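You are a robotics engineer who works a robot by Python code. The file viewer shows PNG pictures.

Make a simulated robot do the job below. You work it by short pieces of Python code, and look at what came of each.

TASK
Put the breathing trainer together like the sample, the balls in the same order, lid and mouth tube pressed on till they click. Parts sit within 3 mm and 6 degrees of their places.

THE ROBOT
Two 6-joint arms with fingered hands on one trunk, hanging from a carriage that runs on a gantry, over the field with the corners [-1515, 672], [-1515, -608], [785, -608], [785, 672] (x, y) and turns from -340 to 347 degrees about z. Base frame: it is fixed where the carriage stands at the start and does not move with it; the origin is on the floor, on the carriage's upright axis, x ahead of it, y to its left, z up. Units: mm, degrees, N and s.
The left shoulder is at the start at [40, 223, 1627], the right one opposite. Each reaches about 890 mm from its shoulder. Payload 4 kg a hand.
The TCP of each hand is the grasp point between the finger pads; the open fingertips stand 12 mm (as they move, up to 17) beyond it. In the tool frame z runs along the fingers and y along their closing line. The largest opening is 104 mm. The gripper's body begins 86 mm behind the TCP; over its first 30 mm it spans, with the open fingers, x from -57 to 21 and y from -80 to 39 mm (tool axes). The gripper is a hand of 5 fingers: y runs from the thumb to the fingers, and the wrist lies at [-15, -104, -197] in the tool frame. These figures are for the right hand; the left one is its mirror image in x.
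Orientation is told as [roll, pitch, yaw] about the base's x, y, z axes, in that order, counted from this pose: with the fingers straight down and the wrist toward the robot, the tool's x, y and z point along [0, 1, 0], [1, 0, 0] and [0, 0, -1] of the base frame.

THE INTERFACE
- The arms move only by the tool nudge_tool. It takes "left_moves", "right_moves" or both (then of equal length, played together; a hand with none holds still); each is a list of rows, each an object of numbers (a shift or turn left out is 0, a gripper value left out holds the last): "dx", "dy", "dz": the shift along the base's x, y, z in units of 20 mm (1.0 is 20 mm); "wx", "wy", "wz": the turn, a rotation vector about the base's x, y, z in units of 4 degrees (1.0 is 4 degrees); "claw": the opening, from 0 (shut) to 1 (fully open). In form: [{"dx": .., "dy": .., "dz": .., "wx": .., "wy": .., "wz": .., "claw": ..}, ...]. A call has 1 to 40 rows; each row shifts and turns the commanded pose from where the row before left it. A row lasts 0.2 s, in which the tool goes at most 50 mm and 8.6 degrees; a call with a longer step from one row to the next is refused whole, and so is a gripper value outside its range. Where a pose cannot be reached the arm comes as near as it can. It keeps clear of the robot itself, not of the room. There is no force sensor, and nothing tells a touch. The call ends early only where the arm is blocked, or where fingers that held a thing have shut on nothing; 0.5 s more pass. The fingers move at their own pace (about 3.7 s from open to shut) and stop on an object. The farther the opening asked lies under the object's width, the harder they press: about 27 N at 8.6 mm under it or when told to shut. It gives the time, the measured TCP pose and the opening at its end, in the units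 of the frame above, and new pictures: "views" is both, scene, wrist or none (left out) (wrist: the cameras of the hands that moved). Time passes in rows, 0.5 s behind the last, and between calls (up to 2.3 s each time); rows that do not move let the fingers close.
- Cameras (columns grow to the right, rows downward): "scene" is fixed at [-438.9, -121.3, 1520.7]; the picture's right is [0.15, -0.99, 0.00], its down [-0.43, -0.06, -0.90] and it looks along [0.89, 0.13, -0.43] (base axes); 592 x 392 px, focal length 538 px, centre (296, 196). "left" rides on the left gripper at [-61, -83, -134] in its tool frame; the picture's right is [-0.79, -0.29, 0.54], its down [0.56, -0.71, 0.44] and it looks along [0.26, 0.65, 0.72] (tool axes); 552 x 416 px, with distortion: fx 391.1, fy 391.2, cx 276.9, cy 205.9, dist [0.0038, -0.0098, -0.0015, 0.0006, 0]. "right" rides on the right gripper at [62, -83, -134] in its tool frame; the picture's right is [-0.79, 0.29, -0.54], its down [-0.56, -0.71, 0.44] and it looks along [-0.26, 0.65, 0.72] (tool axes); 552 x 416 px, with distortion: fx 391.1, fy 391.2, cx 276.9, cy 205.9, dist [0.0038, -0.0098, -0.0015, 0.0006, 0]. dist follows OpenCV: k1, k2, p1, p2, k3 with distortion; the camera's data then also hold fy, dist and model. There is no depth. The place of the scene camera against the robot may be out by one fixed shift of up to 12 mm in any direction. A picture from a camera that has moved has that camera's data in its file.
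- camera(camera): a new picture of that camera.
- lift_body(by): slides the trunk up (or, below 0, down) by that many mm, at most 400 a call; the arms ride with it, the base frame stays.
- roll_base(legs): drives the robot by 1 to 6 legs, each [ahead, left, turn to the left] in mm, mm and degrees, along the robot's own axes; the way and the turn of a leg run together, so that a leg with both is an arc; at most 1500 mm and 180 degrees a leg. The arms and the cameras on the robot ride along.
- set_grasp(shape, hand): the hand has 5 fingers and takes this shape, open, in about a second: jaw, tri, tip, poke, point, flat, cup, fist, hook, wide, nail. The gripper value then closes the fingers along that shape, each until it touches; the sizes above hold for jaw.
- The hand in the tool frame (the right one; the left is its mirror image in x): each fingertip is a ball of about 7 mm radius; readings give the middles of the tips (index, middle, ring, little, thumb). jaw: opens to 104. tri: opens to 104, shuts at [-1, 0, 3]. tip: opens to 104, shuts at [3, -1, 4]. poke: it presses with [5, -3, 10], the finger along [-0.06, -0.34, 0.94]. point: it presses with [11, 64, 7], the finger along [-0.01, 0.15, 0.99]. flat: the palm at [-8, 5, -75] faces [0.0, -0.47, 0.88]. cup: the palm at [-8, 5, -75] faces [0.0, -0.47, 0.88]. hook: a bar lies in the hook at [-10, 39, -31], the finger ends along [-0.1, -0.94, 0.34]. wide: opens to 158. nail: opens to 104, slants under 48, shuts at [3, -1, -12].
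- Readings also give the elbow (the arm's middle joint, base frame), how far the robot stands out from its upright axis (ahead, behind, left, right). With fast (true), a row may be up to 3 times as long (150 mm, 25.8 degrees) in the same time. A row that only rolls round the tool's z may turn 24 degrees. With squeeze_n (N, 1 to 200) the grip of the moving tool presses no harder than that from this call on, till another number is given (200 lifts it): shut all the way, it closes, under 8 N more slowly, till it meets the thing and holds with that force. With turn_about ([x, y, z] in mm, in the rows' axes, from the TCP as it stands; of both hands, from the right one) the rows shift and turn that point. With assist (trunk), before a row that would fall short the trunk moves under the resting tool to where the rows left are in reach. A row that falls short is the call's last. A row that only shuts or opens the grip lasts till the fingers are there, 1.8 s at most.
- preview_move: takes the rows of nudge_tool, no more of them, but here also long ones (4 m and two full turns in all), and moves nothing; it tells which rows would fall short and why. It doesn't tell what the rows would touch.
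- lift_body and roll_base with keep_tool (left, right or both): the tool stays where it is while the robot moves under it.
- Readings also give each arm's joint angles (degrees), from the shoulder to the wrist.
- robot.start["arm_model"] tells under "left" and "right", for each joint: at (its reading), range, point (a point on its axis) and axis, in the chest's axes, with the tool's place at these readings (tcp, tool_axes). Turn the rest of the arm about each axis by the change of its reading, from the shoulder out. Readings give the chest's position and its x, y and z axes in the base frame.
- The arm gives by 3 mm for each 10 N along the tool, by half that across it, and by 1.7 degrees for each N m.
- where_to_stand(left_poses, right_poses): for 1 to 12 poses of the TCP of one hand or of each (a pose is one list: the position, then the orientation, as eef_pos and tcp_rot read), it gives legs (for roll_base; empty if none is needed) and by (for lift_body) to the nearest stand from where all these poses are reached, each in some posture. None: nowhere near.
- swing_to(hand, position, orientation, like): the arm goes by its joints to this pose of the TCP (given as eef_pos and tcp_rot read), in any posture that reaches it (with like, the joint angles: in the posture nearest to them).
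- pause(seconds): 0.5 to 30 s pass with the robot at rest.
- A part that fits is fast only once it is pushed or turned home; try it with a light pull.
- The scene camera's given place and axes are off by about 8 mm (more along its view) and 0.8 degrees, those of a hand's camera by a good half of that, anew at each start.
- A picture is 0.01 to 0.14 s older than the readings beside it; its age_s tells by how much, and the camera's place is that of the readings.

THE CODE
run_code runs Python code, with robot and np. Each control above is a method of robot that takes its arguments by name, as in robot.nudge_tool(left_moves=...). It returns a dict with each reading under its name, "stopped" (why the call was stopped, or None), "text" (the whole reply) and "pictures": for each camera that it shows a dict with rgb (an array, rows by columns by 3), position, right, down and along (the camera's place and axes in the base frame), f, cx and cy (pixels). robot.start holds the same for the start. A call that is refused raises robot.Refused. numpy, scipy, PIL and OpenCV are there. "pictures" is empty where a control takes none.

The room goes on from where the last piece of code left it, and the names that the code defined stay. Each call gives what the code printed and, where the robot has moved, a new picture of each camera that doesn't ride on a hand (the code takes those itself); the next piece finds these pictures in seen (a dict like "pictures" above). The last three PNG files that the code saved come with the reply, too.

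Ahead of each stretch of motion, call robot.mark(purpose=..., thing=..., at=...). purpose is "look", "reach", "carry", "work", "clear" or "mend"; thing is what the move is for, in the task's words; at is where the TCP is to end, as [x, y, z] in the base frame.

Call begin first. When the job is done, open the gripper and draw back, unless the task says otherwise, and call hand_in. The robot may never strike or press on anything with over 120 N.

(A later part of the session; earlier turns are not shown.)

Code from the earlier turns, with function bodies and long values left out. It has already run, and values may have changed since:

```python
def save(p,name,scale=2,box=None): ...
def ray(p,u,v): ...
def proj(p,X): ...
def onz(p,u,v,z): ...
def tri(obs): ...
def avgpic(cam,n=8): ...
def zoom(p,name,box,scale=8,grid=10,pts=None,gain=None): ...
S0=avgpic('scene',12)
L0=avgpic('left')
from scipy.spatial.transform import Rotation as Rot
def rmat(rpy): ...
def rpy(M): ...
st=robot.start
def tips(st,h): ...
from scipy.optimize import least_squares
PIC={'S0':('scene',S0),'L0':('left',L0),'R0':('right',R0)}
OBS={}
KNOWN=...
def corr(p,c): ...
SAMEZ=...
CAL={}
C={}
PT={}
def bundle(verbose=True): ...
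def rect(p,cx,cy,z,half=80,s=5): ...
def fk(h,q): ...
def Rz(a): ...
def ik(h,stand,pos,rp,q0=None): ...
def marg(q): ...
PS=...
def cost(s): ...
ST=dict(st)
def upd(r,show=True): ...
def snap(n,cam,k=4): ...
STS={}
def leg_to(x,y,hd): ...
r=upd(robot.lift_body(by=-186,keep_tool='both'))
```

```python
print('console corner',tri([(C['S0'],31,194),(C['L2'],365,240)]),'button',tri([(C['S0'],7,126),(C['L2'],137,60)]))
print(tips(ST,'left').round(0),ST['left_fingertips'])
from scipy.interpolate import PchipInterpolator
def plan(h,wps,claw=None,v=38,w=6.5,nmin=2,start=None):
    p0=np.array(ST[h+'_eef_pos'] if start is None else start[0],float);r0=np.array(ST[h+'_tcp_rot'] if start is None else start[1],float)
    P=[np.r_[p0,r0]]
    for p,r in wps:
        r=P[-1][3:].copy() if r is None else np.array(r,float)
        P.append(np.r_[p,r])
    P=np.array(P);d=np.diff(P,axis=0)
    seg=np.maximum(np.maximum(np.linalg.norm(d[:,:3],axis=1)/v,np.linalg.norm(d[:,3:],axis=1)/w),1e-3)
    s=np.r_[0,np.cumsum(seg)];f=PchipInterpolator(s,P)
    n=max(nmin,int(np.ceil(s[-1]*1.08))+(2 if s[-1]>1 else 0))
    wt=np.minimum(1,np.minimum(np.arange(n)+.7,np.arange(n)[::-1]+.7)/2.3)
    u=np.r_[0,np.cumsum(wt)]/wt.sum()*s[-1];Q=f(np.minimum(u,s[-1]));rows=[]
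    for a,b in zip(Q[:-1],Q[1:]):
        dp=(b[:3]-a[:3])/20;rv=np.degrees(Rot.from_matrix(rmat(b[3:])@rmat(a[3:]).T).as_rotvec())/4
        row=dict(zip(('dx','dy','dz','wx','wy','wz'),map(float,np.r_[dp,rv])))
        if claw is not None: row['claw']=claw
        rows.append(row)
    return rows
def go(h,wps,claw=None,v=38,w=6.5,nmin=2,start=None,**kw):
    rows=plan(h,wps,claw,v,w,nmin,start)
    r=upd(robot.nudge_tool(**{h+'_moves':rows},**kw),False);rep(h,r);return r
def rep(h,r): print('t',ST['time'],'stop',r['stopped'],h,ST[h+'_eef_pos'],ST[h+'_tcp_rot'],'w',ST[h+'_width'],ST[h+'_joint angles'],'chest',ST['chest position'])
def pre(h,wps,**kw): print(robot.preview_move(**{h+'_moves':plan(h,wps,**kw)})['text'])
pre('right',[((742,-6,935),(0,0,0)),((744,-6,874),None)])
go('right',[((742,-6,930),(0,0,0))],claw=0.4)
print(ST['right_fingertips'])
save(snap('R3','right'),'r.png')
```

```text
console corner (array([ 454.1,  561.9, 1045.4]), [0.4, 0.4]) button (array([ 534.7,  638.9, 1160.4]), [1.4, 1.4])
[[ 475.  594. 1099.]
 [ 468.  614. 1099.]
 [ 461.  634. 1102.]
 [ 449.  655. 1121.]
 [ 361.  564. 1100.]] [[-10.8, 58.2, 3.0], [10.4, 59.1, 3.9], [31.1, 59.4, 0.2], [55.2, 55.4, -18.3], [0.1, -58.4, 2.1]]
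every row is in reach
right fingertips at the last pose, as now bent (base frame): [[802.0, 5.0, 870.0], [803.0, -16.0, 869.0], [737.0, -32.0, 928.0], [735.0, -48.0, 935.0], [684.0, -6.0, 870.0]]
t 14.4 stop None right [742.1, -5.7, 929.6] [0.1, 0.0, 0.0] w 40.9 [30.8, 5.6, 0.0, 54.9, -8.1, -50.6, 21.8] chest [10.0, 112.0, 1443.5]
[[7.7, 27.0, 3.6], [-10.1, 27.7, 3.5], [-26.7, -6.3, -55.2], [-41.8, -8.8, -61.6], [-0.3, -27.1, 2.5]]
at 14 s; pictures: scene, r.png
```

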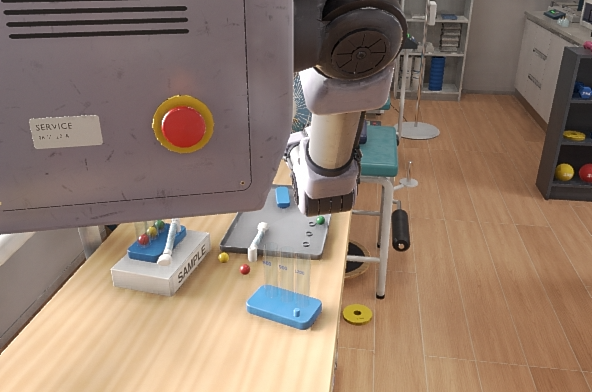

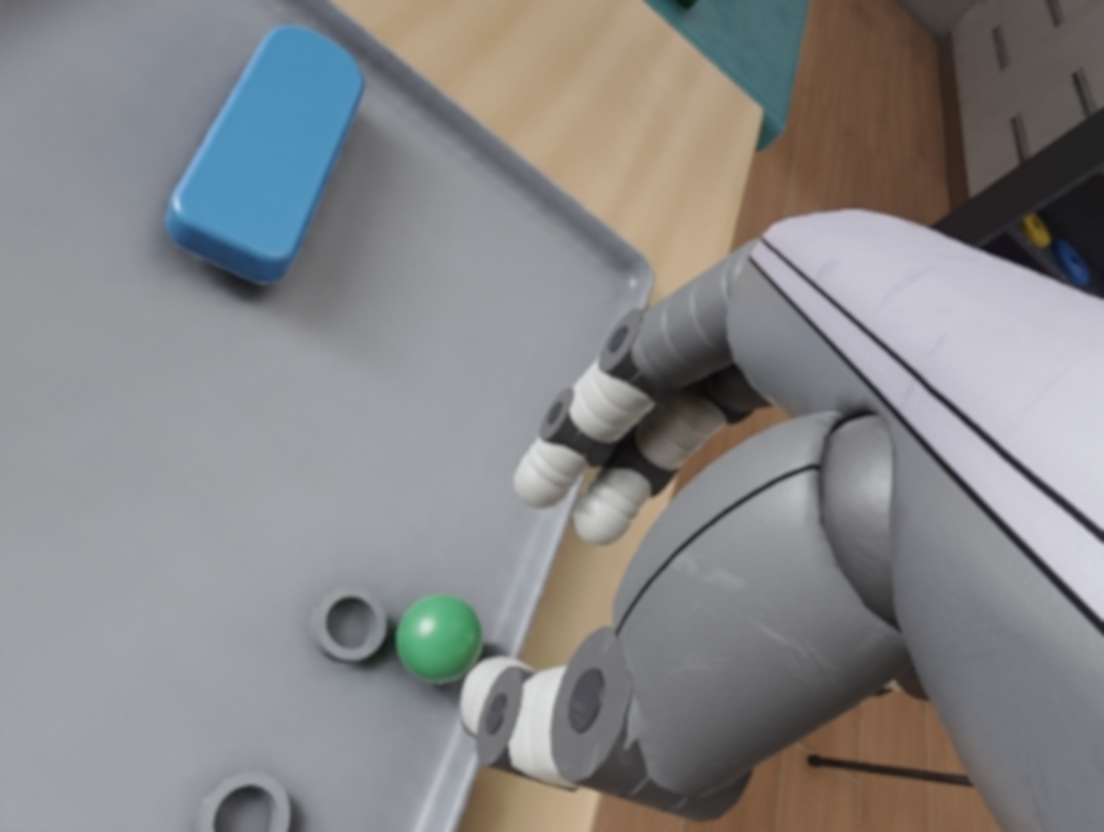

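```python
def ony(p,u,v,y):
    o,d=ray(p,u,v); return o+d*(y-o[1])/d[1]
print('console edge',[ony(C['L2'],u,v,562).round(0) for u,v in[(365,240),(322,120),(280,0)]])
from scipy.ndimage import map_coordinates, gaussian_filter1d
def samp(p,uv):
    a=np.asarray(p['rgb']).astype(float)
    return np.stack([map_coordinates(a[...,c],[uv[...,1],uv[...,0]],order=1,mode='nearest') for c in range(3)],-1)
def chan(c,kind):
    s=c.sum(-1)+1e-6
    if kind=='green': return (c[...,1]-c[...,0])
    if kind=='red': return (c[...,0]-1.3*c[...,1])
    if kind=='yellow': return (c[...,1]*.8-c[...,2])
    if kind=='blue': return (c[...,2]-c[...,0])
    if kind=='white': return s/3
    if kind=='dark': return -s/3
def ball(p,u,v,r,kind,angs=None,wd=.3):
    angs=np.radians(np.arange(0,360,6) if angs is None else np.array(angs))
    rr=np.arange(r*(1-wd)-1,r*(1+wd)+1,.1);E=[]
    for a in angs:
        uv=np.stack([u+rr*np.cos(a),v+rr*np.sin(a)],1)
        g=gaussian_filter1d(chan(samp(p,uv),kind),6,order=1,mode='nearest');E.append(uv[np.argmin(g)])
    E=np.array(E);D=np.array([ray(p,*e)[1] for e in E])
    f=lambda x:(np.arccos(D@ray(p,x[0],x[1])[1])-x[2])*p['f']
    s=least_squares(f,[u,v,r/p['f']],loss='cauchy',f_scale=.4,diff_step=1e-4)
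    return s.x,float(np.median(np.abs(s.fun)))
for n,u,v,r in [('R0',144,123,15.5),('R1',134,166.5,14),('R2',135,168,14),('R3',219.5,319,21.5),('S0',320.1,219.7,4.5)]:
    x,e=ball(C[n],u,v,r,'green');OBS['green'][n]=(x[0],x[1],.3)
    print(n,x,e,'rad',np.sin(x[2])*np.linalg.norm(PT['green']-C[n]['position']))
zoom(C['R3'],'a.png',(140,205,340,390),6,pts=proj(C['R3'],tips(ST,'right')))
zoom(C['R1'],'b.png',(0,135,160,285),7)
zoom(C['R3'],'c.png',(70,0,200,150),8)
```

```text
console edge [array([ 455.,  562., 1044.]), array([ 509.,  562., 1091.]), array([ 561.,  562., 1134.])]
R0 [144.34057616 123.33497436   0.03405297] 0.11179808657012497 rad 11.116033506548659
R1 [134.05204244 166.18163295   0.03186835] 0.13230458072642737 rad 11.134698658613845
R2 [134.93203211 167.8273036    0.03187482] 0.12212143851219312 rad 11.139442060441326
R3 [219.21436096 318.08728809   0.05014553] 0.163011954567412 rad 11.001927934620738
S0 [319.6276508  219.41298597   0.00739324] 0.14614150278240615 rad 10.098319644936504
at 14 s; pictures: a.png, b.png, c.png
```

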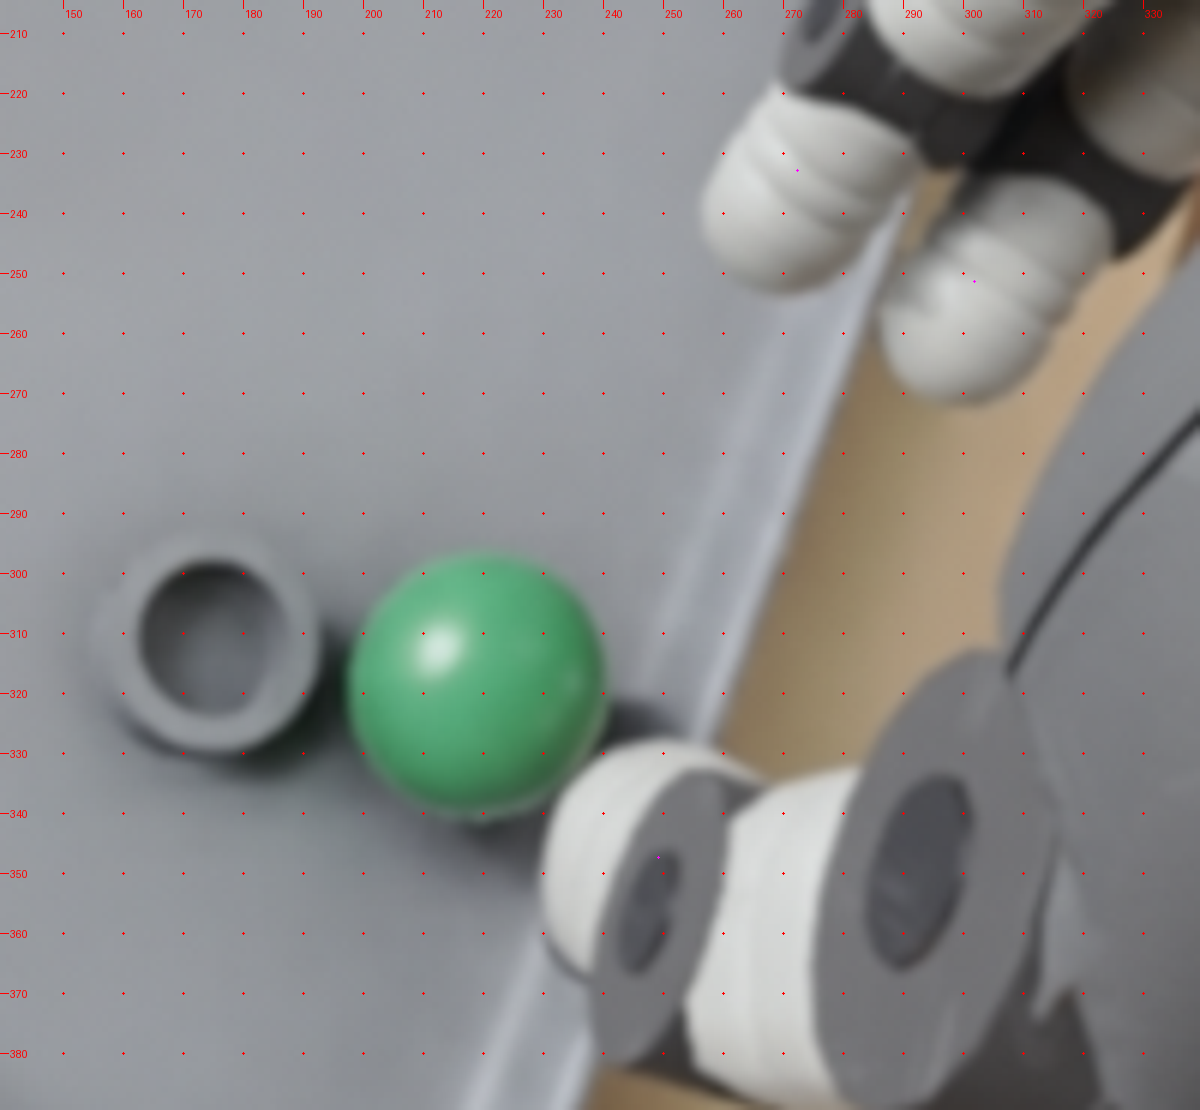

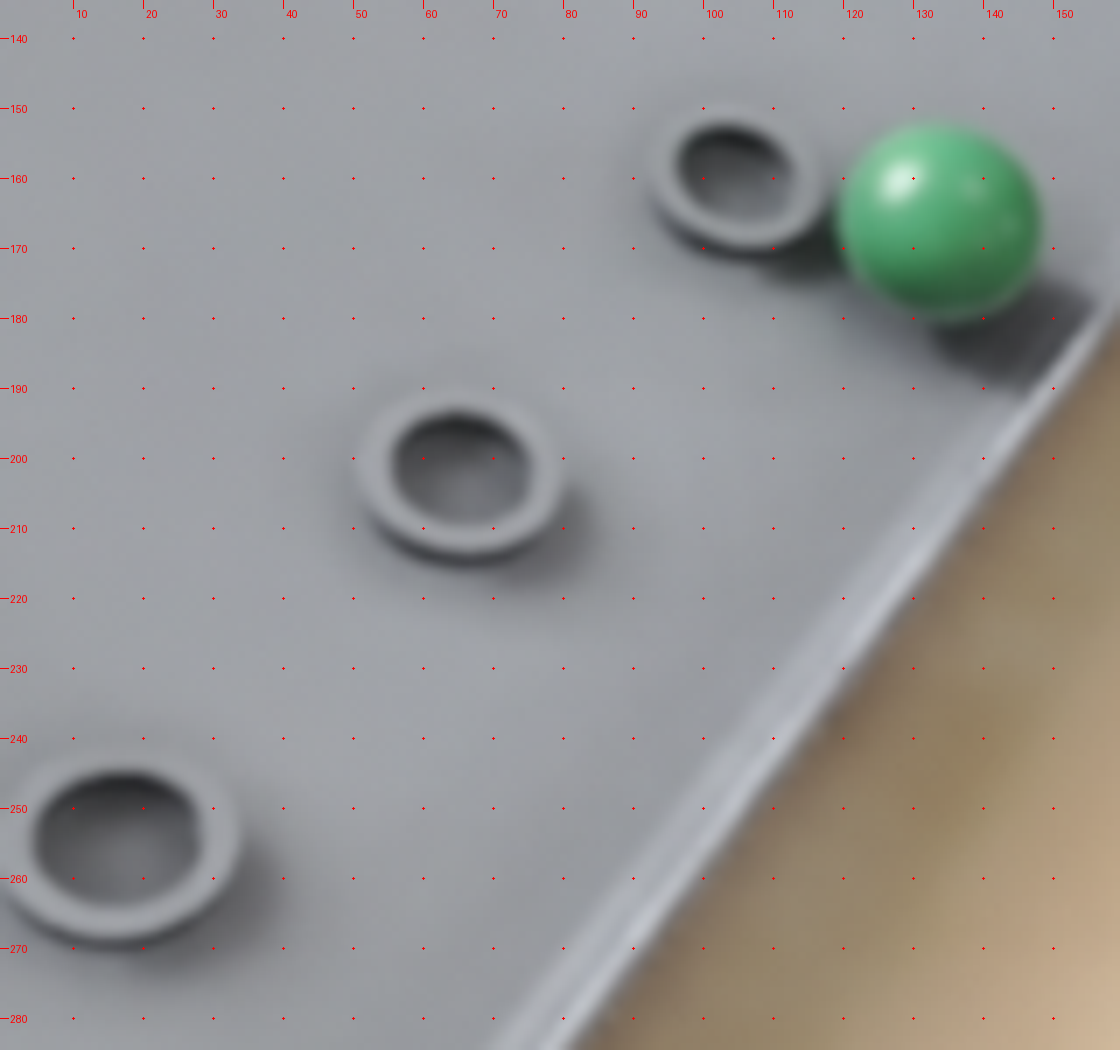

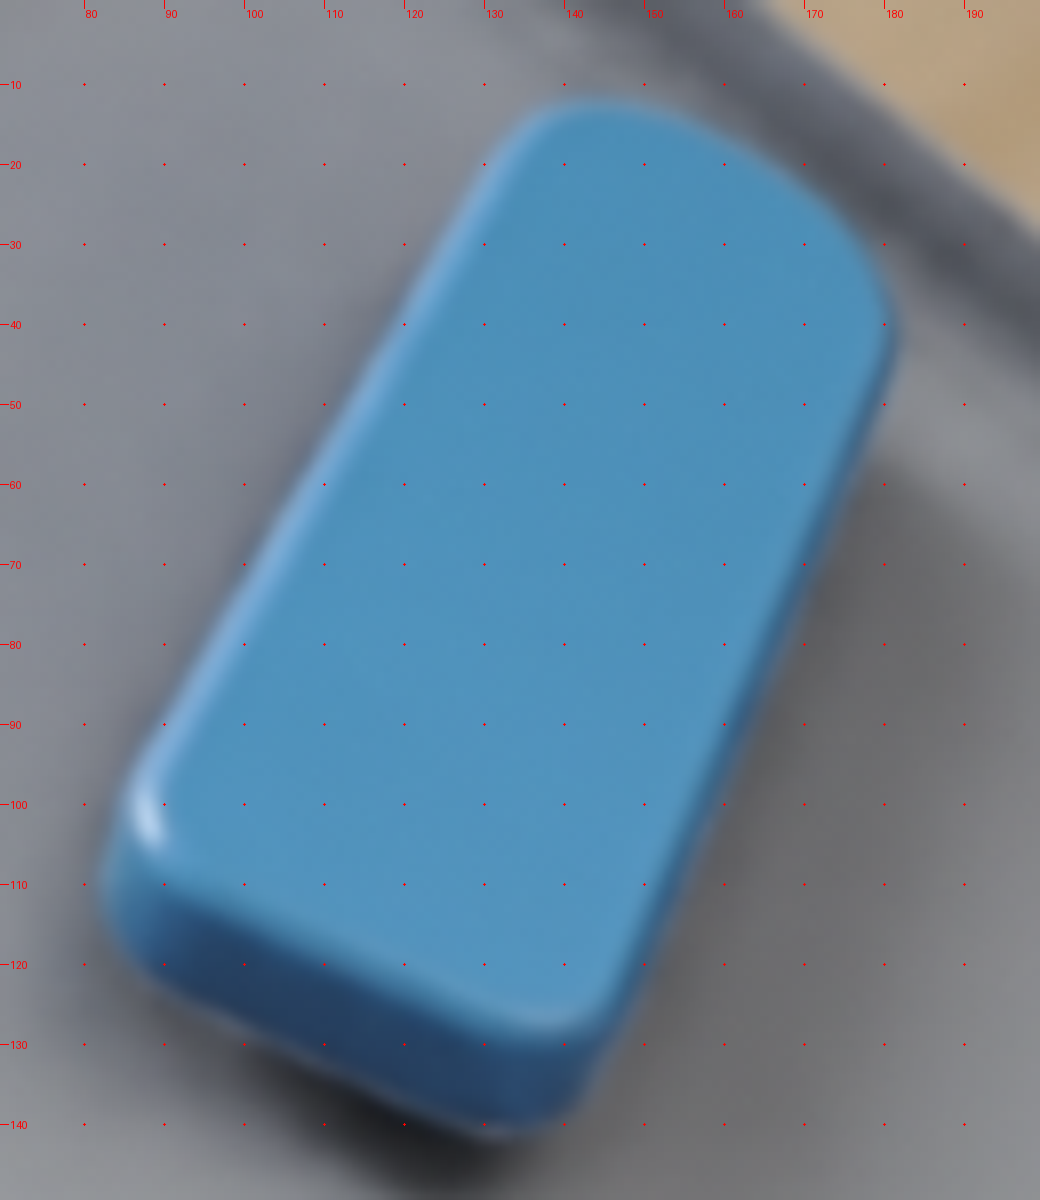

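```python
OBS['ring1'].update(R1=(104.7,159.4,.5),R3=(175.2,310.8,.6),R0=(112.8,115.2,.6))
OBS['ring2'].update(R1=(65.3,201.3,.5),R0=(71,155.6,.6));OBS['ring3'].update(R1=(16.3,254.4,.5))
t3=tips(ST,'right')
KNOWN+=[('R3',t3[0],270,239,3),('R3',t3[1],300.5,257.5,3),('R3',t3[4],249.5,349,3)]
for k,u,v,r,kind in [('yellow',223.2,257,5.2,'yellow'),('red',244.3,268.8,5.2,'red'),('sgreen',159.2,224,4.8,'green'),('syellow',151.4,231,5.2,'yellow')]:
    x,e=ball(C['S0'],u,v,r,kind);print(k,x,e)
OBS['red']={'S0':(244.3,268.8,.4)}
OBS['green']['S0']=(320.0,219.7,.4)
bundle()
```

```text
yellow [222.6743766  256.66318356   0.00968836] 0.25813780911736717
red [244.39423108 268.84616341   0.00935446] 0.07722112008688285
sgreen [158.03108456 223.49055972   0.00718859] 0.4253206450577704
syellow [152.24718293 231.53735038   0.0075295 ] 0.221013999227596
cost 13.623219953207888 outliers []
scene [ -7.19   2.63 -11.86  -0.28   0.28   0.12] [5.07 4.59 2.42 0.23 0.24 0.14]
left [-1.03  0.84 -1.36  0.09  0.07 -0.51] [1.45 1.32 2.19 0.3  0.32 0.28]
right [ 1.56 -2.89 -1.74 -0.17  0.35  0.02] [1.17 1.23 1.74 0.28 0.26 0.23]
green [743.6  -7.  872.9] [1.1 0.6 1.2]
ring1 [738.3  14.8 865.2] [1.2 0.7 1.3]
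ring2 [688.4  15.9 865.2] [1.2 0.7 1.3]
ring3 [638.   16.7 865.1] [1.2 0.8 1.3]
yellow [543.8 192.8 870.3] [1.9 1.1 1.4]
sgreen [554.8 338.5 937.9] [1.8 1.1 1.7]
syellow [521.4 343.5 937.9] [1.7 1.1 1.7]
selbow [558.2 302.2 951.9] [1.7 1.  1.8]
boxc [592.  237.1 903.2] [2. 1. 2.]
trayNL [584.3 209.6 875.8] [2.7 1.7 2.9]
trayFL [937.5 202.4 875.8] [6.8 2.8 3. ]
trayFR [930.1 -30.6 875.8] [6.6 2.1 3.1]
trayNR [580.7 -22.4 875.8] [1.6 1.2 2.9]
lidNL [814.4 115.4 878.7] [7.4 2.3 5.6]
lidNR [814.7  85.7 883.6] [7.1 2.4 5.3]
at 14 s; pictures: none, as the robot has not moved
```

```python
print(onz(C['R3'],257,323,876),onz(C['R3'],245,320,862))
go('right',[((743.4,-6,895),(0,0,10)),((743.4,-6,874.8),(0,0,10))],claw=0.34,v=18)
def grip(h,c,n=1,**kw):
    r=upd(robot.nudge_tool(**{h+'_moves':[{'claw':c}]*n},**kw),False);rep(h,r);print(ST[h+'_fingertips']);return r
snap('R4','right');zoom(C['R4'],'a.png',(140,190,360,390),5,pts=proj(C['R4'],np.vstack([tips(ST,'right'),PT['green']])))
```

```text
[750.77503405 -27.42357815 876.        ] [755.28547495 -25.73598247 862.        ]
t 16.1 stop None right [744.2, -5.4, 876.5] [-0.1, -0.1, 10.2] w 35.8 [34.7, 6.8, 0.0, 40.0, 1.3, -38.1, 7.0] chest [10.3, 110.1, 1440.3]
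at 16 s; pictures: scene, a.png
```

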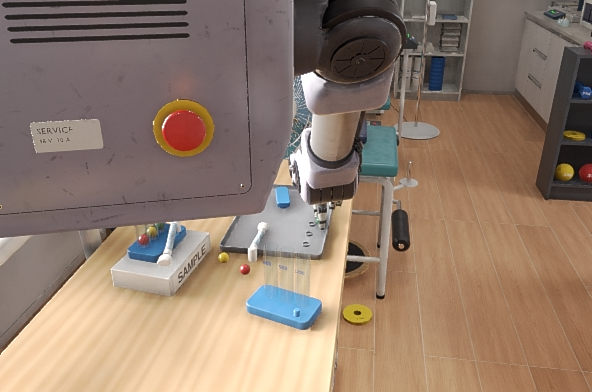

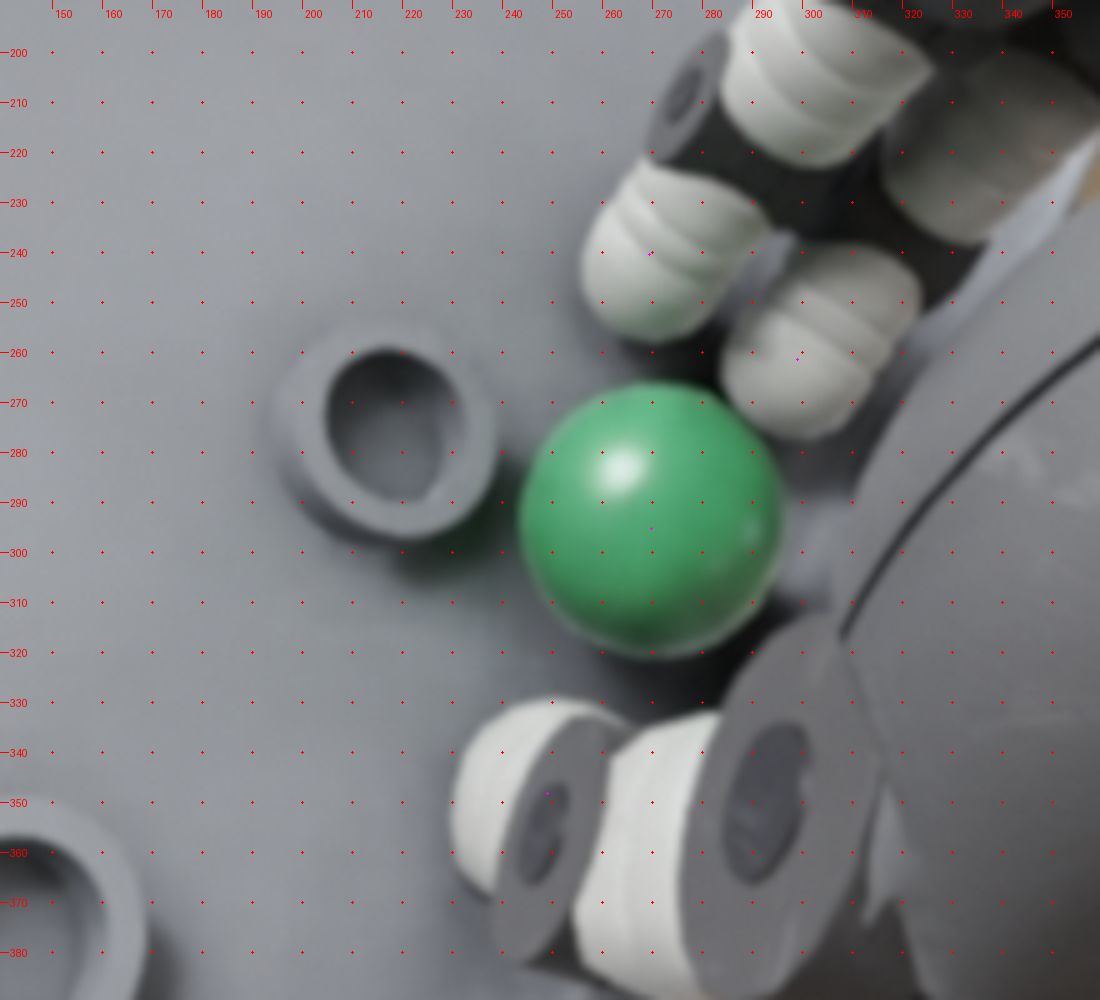

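```python
x,e=ball(C['R4'],270,293.5,27,'green');OBS['green']['R4']=(x[0],x[1],.4);OBS['ring1']['R4']=(218.5,274.5,.7);print(x,11/np.sin(x[2]),np.linalg.norm(PT['green']-C['R4']['position']))
r=upd(robot.nudge_tool(right_moves=[{'dz':-.07,'dx':-.02},{'claw':0},{'claw':0}],squeeze_n=6));print(ST['right_fingertips'])
snap('R5','right');zoom(C['R5'],'a.png',(140,190,360,390),5,pts=proj(C['R5'],np.vstack([tips(ST,'right'),PT['green']])))
```

```text
[270.10177417 292.69364931   0.06438984] 170.9525018998933 174.88191701238702
t 18.3 stopped None chest [10.3, 110.0, 1440.3] [8.9, 112.3, 19.9]
left [416.0, 583.7, 1102.6] [0.1, 0.0, 20.0] 104.0 [18.4, 7.7, 0.0, 110.7, 7.3, -91.9, 2.8]
right [743.7, -5.5, 876.7] [-0.1, 0.1, 10.0] 13.4 [34.7, 6.8, 0.0, 40.1, 1.3, -38.4, 7.0]
[[7.6, 12.6, 4.0], [-10.0, 10.3, 3.7], [-26.9, -7.9, -63.0], [-41.9, -9.3, -68.4], [-1.4, -19.7, 3.5]]
at 18 s; pictures: scene, a.png
```

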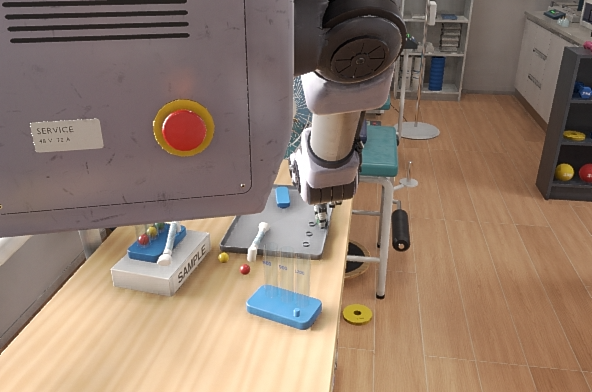

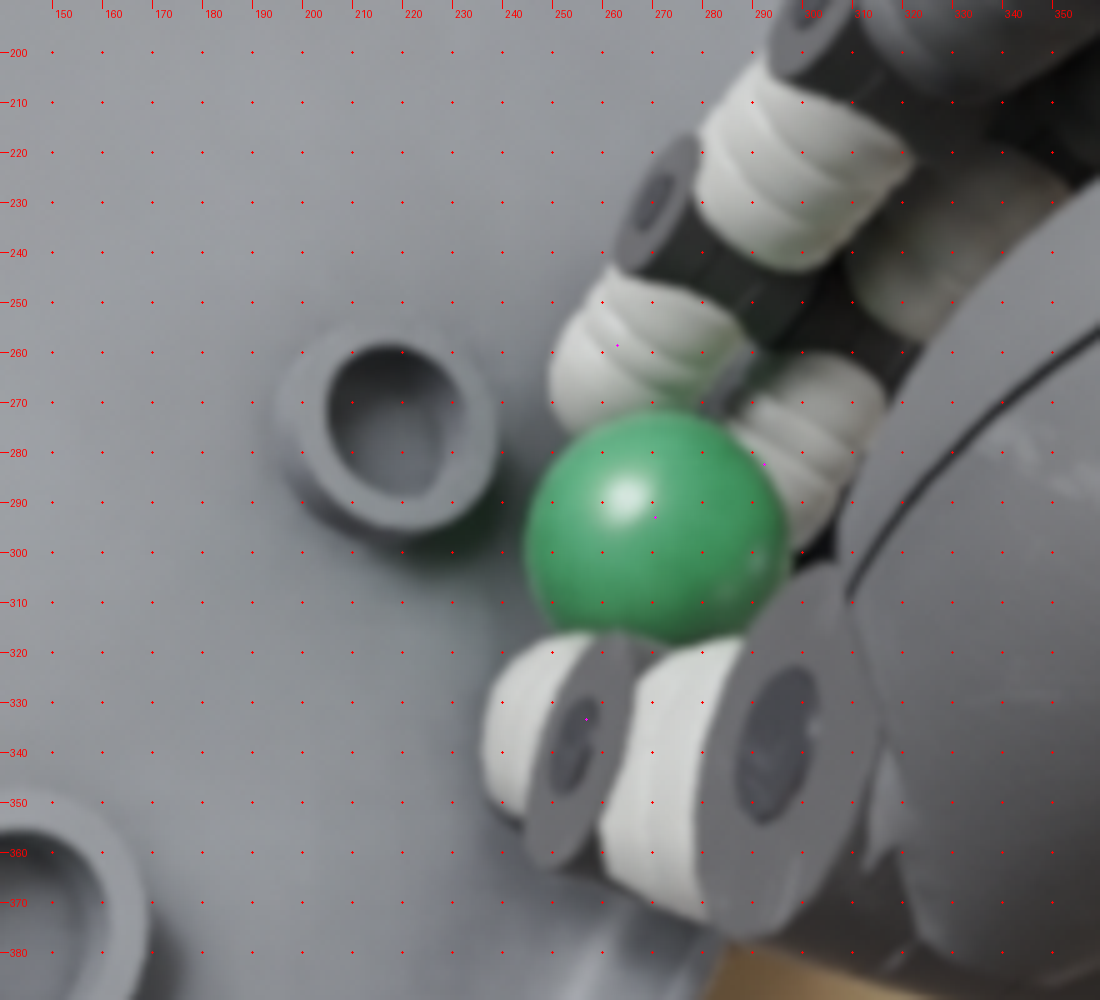

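```python
robot.mark(purpose='carry',thing='green ball',at=[394,-7,1008])
w=[((738,-6,915),(0,0,12)),((620,-15,1010),(0,0,42)),((470,-15,1030),(0,0,72))]
pre('right',w+[((394,-7,1025),(0,0,78)),((394,-7,1005),None)])
go('right',w)
save(snap('R6','right'),'r.png',2.5)
```

```text
every row is in reach
right fingertips at the last pose, as now bent (base frame): [[388.0, 5.0, 997.0], [405.0, 1.0, 997.0], [418.0, -20.0, 1064.0], [432.0, -25.0, 1069.0], [390.0, -28.0, 998.0]]
t 21.6 stop None right [467.6, -14.9, 1026.1] [-0.1, -0.1, 72.0] w 12.9 [-8.7, 30.2, 0.0, 127.3, 51.9, -81.3, -30.2] chest [10.0, 110.1, 1440.3]
at 22 s; pictures: scene, r.png
```

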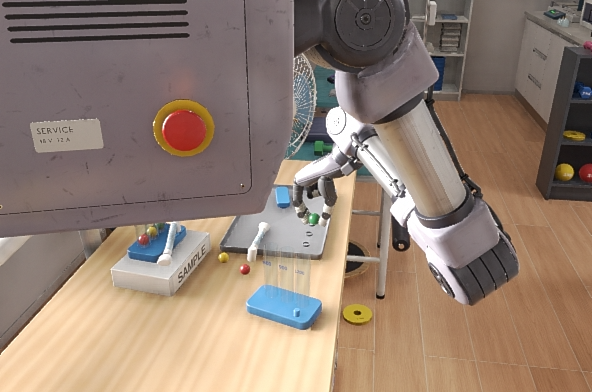

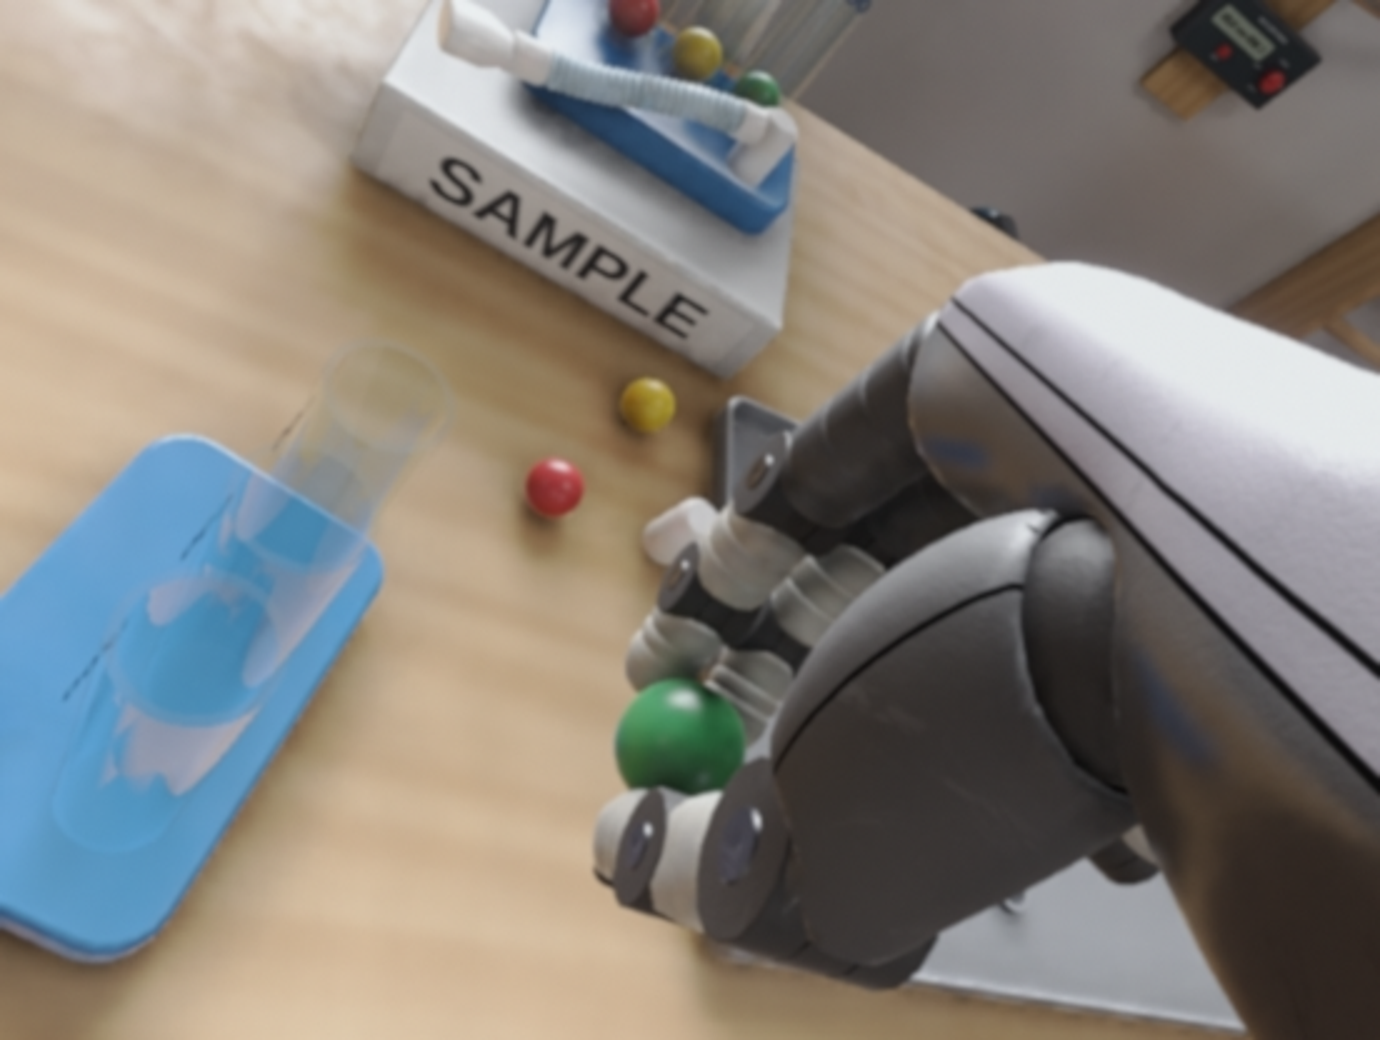

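```python
snap('S6','scene',8);snap('R6','right',12)
def addball(k,n,u,v,r,kind,s=.3,angs=None):
    x,e=ball(C[n],u,v,r,kind,angs);OBS.setdefault(k,{})[n]=(x[0],x[1],s);print(k,n,x.round(3),round(e,2),'d',round(11/np.sin(x[2]),1));return x
addball('red','R6',221.5,194.5,11.5,'red');addball('yellow','R6',258.7,161.5,11,'yellow')
addball('syellow','R6',278.5,20.5,10,'yellow',.6)
addball('held6','R6',272,298,26.5,'green',angs=range(150,380,6));addball('held6','S6',314,218.5,5.5,'green',.4)
zoom(C['R6'],'a.png',(0,125,200,390),5,gain=2.2)
zoom(C['R6'],'b.png',(135,0,330,180),7)
zoom(C['S6'],'c.png',(250,190,345,275),12,pts=proj(C['S6'],tips(ST,'right')),gain=2)
```

```text
red R6 [221.398 194.434   0.029] 0.1 d 381.7
yellow R6 [258.871 161.33    0.026] 0.13 d 430.2
syellow R6 [277.875  22.308   0.022] 0.48 d 508.9
held6 R6 [271.71  297.261   0.064] 0.17 d 171.4
held6 S6 [313.032 218.078   0.01 ] 0.18 d 1131.9
at 22 s; pictures: a.png, b.png, c.png
```

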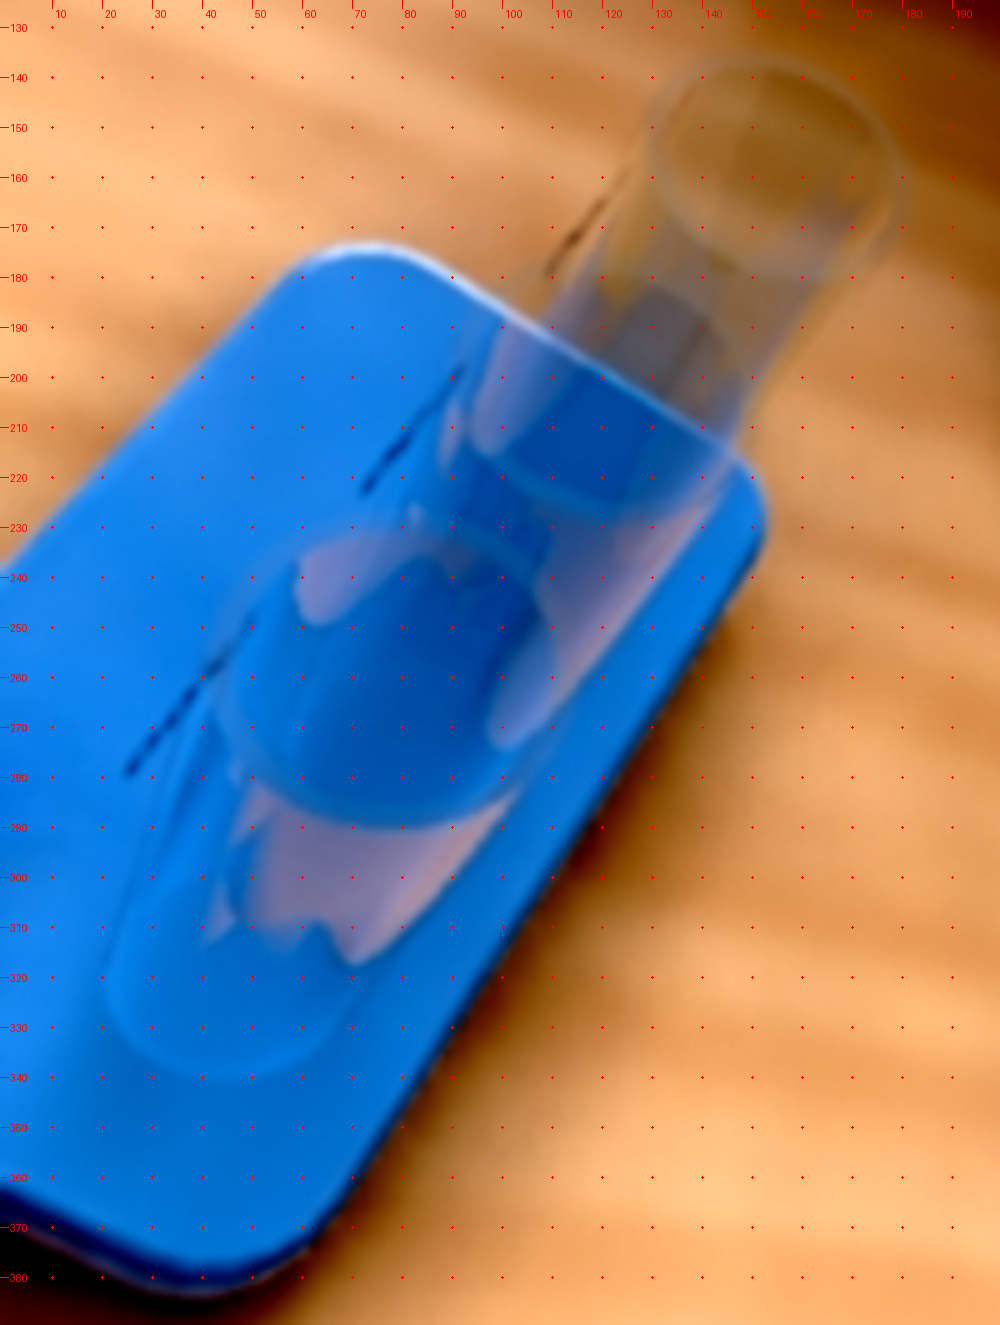

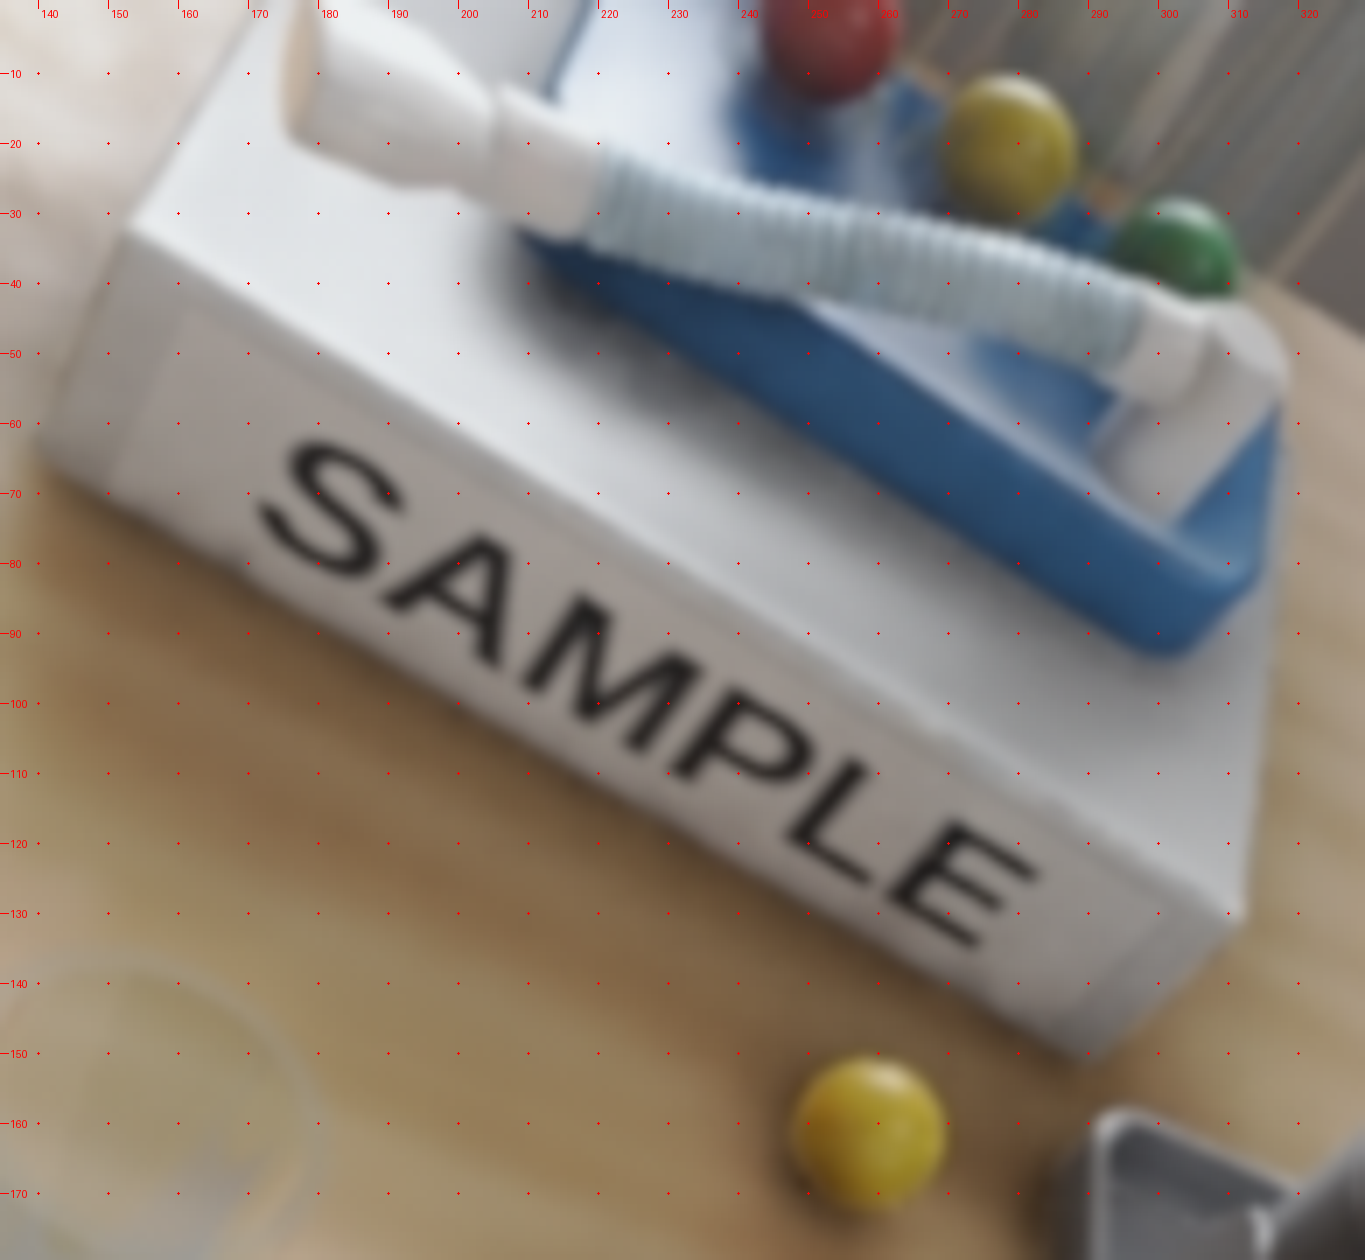

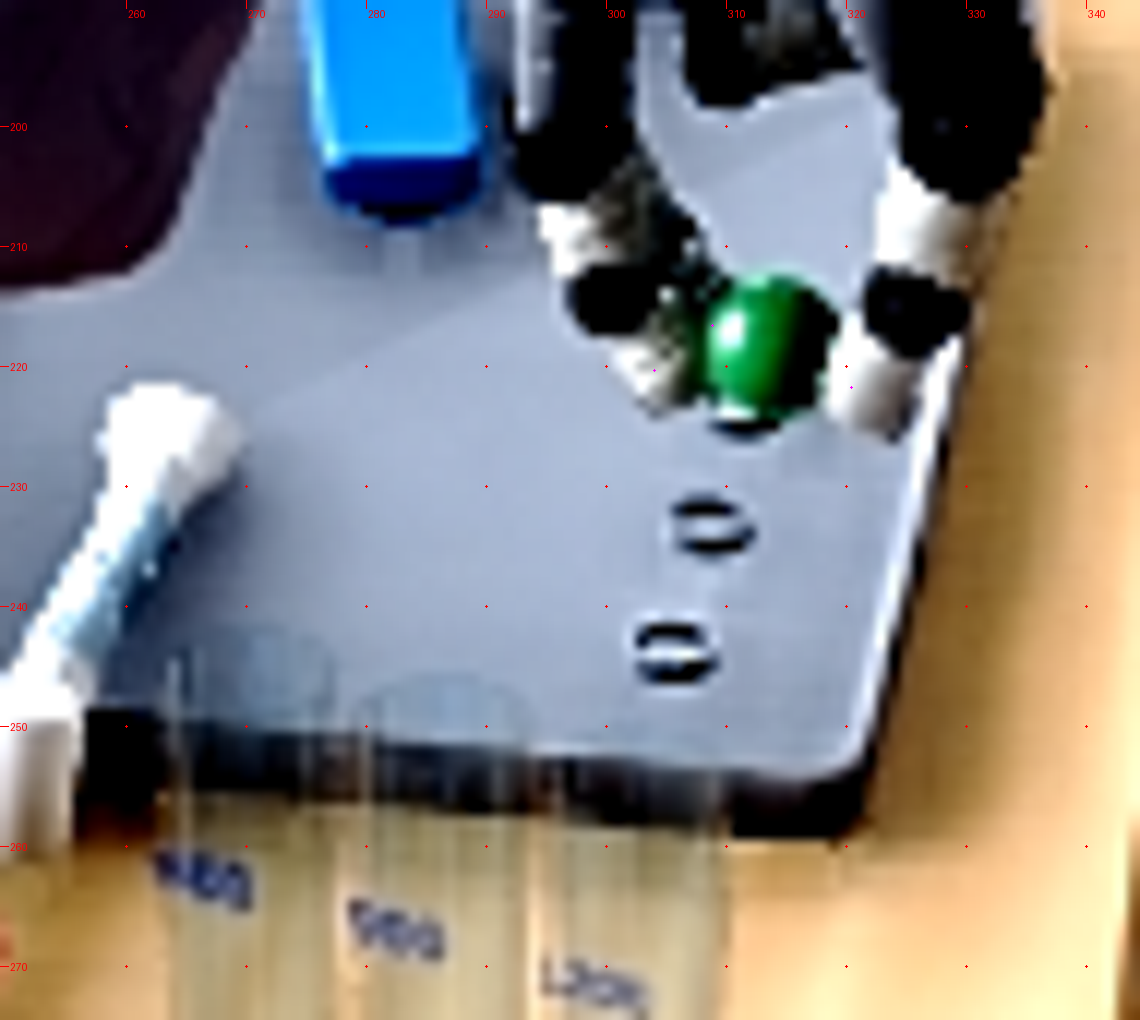

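```python
OBS['boxc']['R6']=(311,130.5,1);OBS['boxn']={'S0':(168.5,278.5,.6),'R6':(153,32,1)}
OBS['selbow']['R6']=(312.5,49.5,.8);OBS['syellow']['R6']=(278.8,20.8,.6)
OBS['t1']={'S0':(270.3,245.3,.6),'R6':(154.8,158,1)};OBS['t2']={'S0':(286.3,249.5,.6),'R6':(122.5,203,1.5)};OBS['t3']={'S0':(302.7,253.7,.8),'R6':(79.3,258.3,1)}
OBS['held6']['S0']=(313.6,218.3,.4);OBS['held6'].pop('S6');PIC.pop('S6');PIC.pop('R5');PIC.pop('L2')
SAMEZ+=[('red','yellow',0,.2),('t1','t2',0,.2),('t2','t3',0,.2),('boxc','boxn',0,.4)]
bundle()
def intool(X,n,h='right'):
    s=STS[n];return (np.array(X)-s[h+'_eef_pos'])@rmat(s[h+'_tcp_rot'])
print('held',intool(PT['held6'],'R6'),np.linalg.norm(PT['held6']-C['R6']['position']),np.linalg.norm(PT['red']-C['R6']['position']))
def circ(c,r,n=40): 
    a=np.linspace(0,2*np.pi,n,endpoint=False);return np.array(c)+np.stack([r*np.cos(a),r*np.sin(a),0*a],1)
M=np.vstack([circ(PT[k],15) for k in('t1','t2','t3')]+[circ(np.r_[PT[k][:2],880],15) for k in('t1','t2','t3')])
zoom(C['R6'],'a.png',(0,125,200,390),5,gain=2.2,grid=0,pts=proj(C['R6'],M))
zoom(C['S0'],'b.png',(235,235,335,335),12,grid=0,gain=2,pts=proj(C['S0'],M))
```

```text
cost 16.708891017780417 outliers []
scene [ -6.58   3.12 -10.69  -0.25   0.24   0.12] [4.   3.99 2.23 0.2  0.2  0.13]
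left [-0.96  0.96 -0.63  0.11  0.04 -0.51] [1.39 1.29 1.82 0.28 0.29 0.23]
right [ 1.65 -2.22 -2.55 -0.05  0.32  0.22] [0.87 0.92 1.44 0.19 0.18 0.17]
green [743.5  -6.5 873.4] [1.  0.6 1.1]
ring1 [738.3  15.3 865.6] [1.1 0.6 1.2]
ring2 [688.2  16.4 865.6] [1.1 0.6 1.2]
ring3 [637.8  17.2 865.6] [1.  0.7 1.3]
yellow [544.3 193.2 870.5] [1.2 0.9 1.2]
sgreen [555.4 338.8 937.5] [1.4 1.  1.4]
syellow [522.  343.6 937.5] [1.3 1.  1.4]
selbow [558.3 302.4 952.2] [1.3 0.9 1.4]
boxc [592.2 237.5 903.2] [1.4 0.9 1.4]
trayNL [584.6 210.  876.2] [2.4 1.6 2.8]
trayFL [937.3 202.8 876.1] [6.5 2.7 3. ]
trayFR [930.8 -30.2 876.1] [6.4 2.  3. ]
trayNR [580.3 -21.9 876.2] [1.5 1.2 2.8]
lidNL [814.5 115.9 878.9] [6.9 2.3 5.5]
lidNR [814.9  86.3 883.7] [6.5 2.4 5.1]
red [505.7 134.7 870.5] [1.1 0.8 1.2]
held6 [ 469.8  -18.2 1025.3] [1.4 0.9 1.7]
boxn [402.1 264.1 903.1] [1.3 1.5 1.4]
t1 [415.9  57.5 989. ] [1.1 1.2 1.3]
t2 [406.3  25.2 989. ] [1.1 1.1 1.3]
t3 [395.7  -6.9 989. ] [1.  0.9 1.3]
held [-3.11989861 -2.48278923  0.81676546] 171.78234301989875 379.766425795342
at 22 s; pictures: a.png, b.png
```

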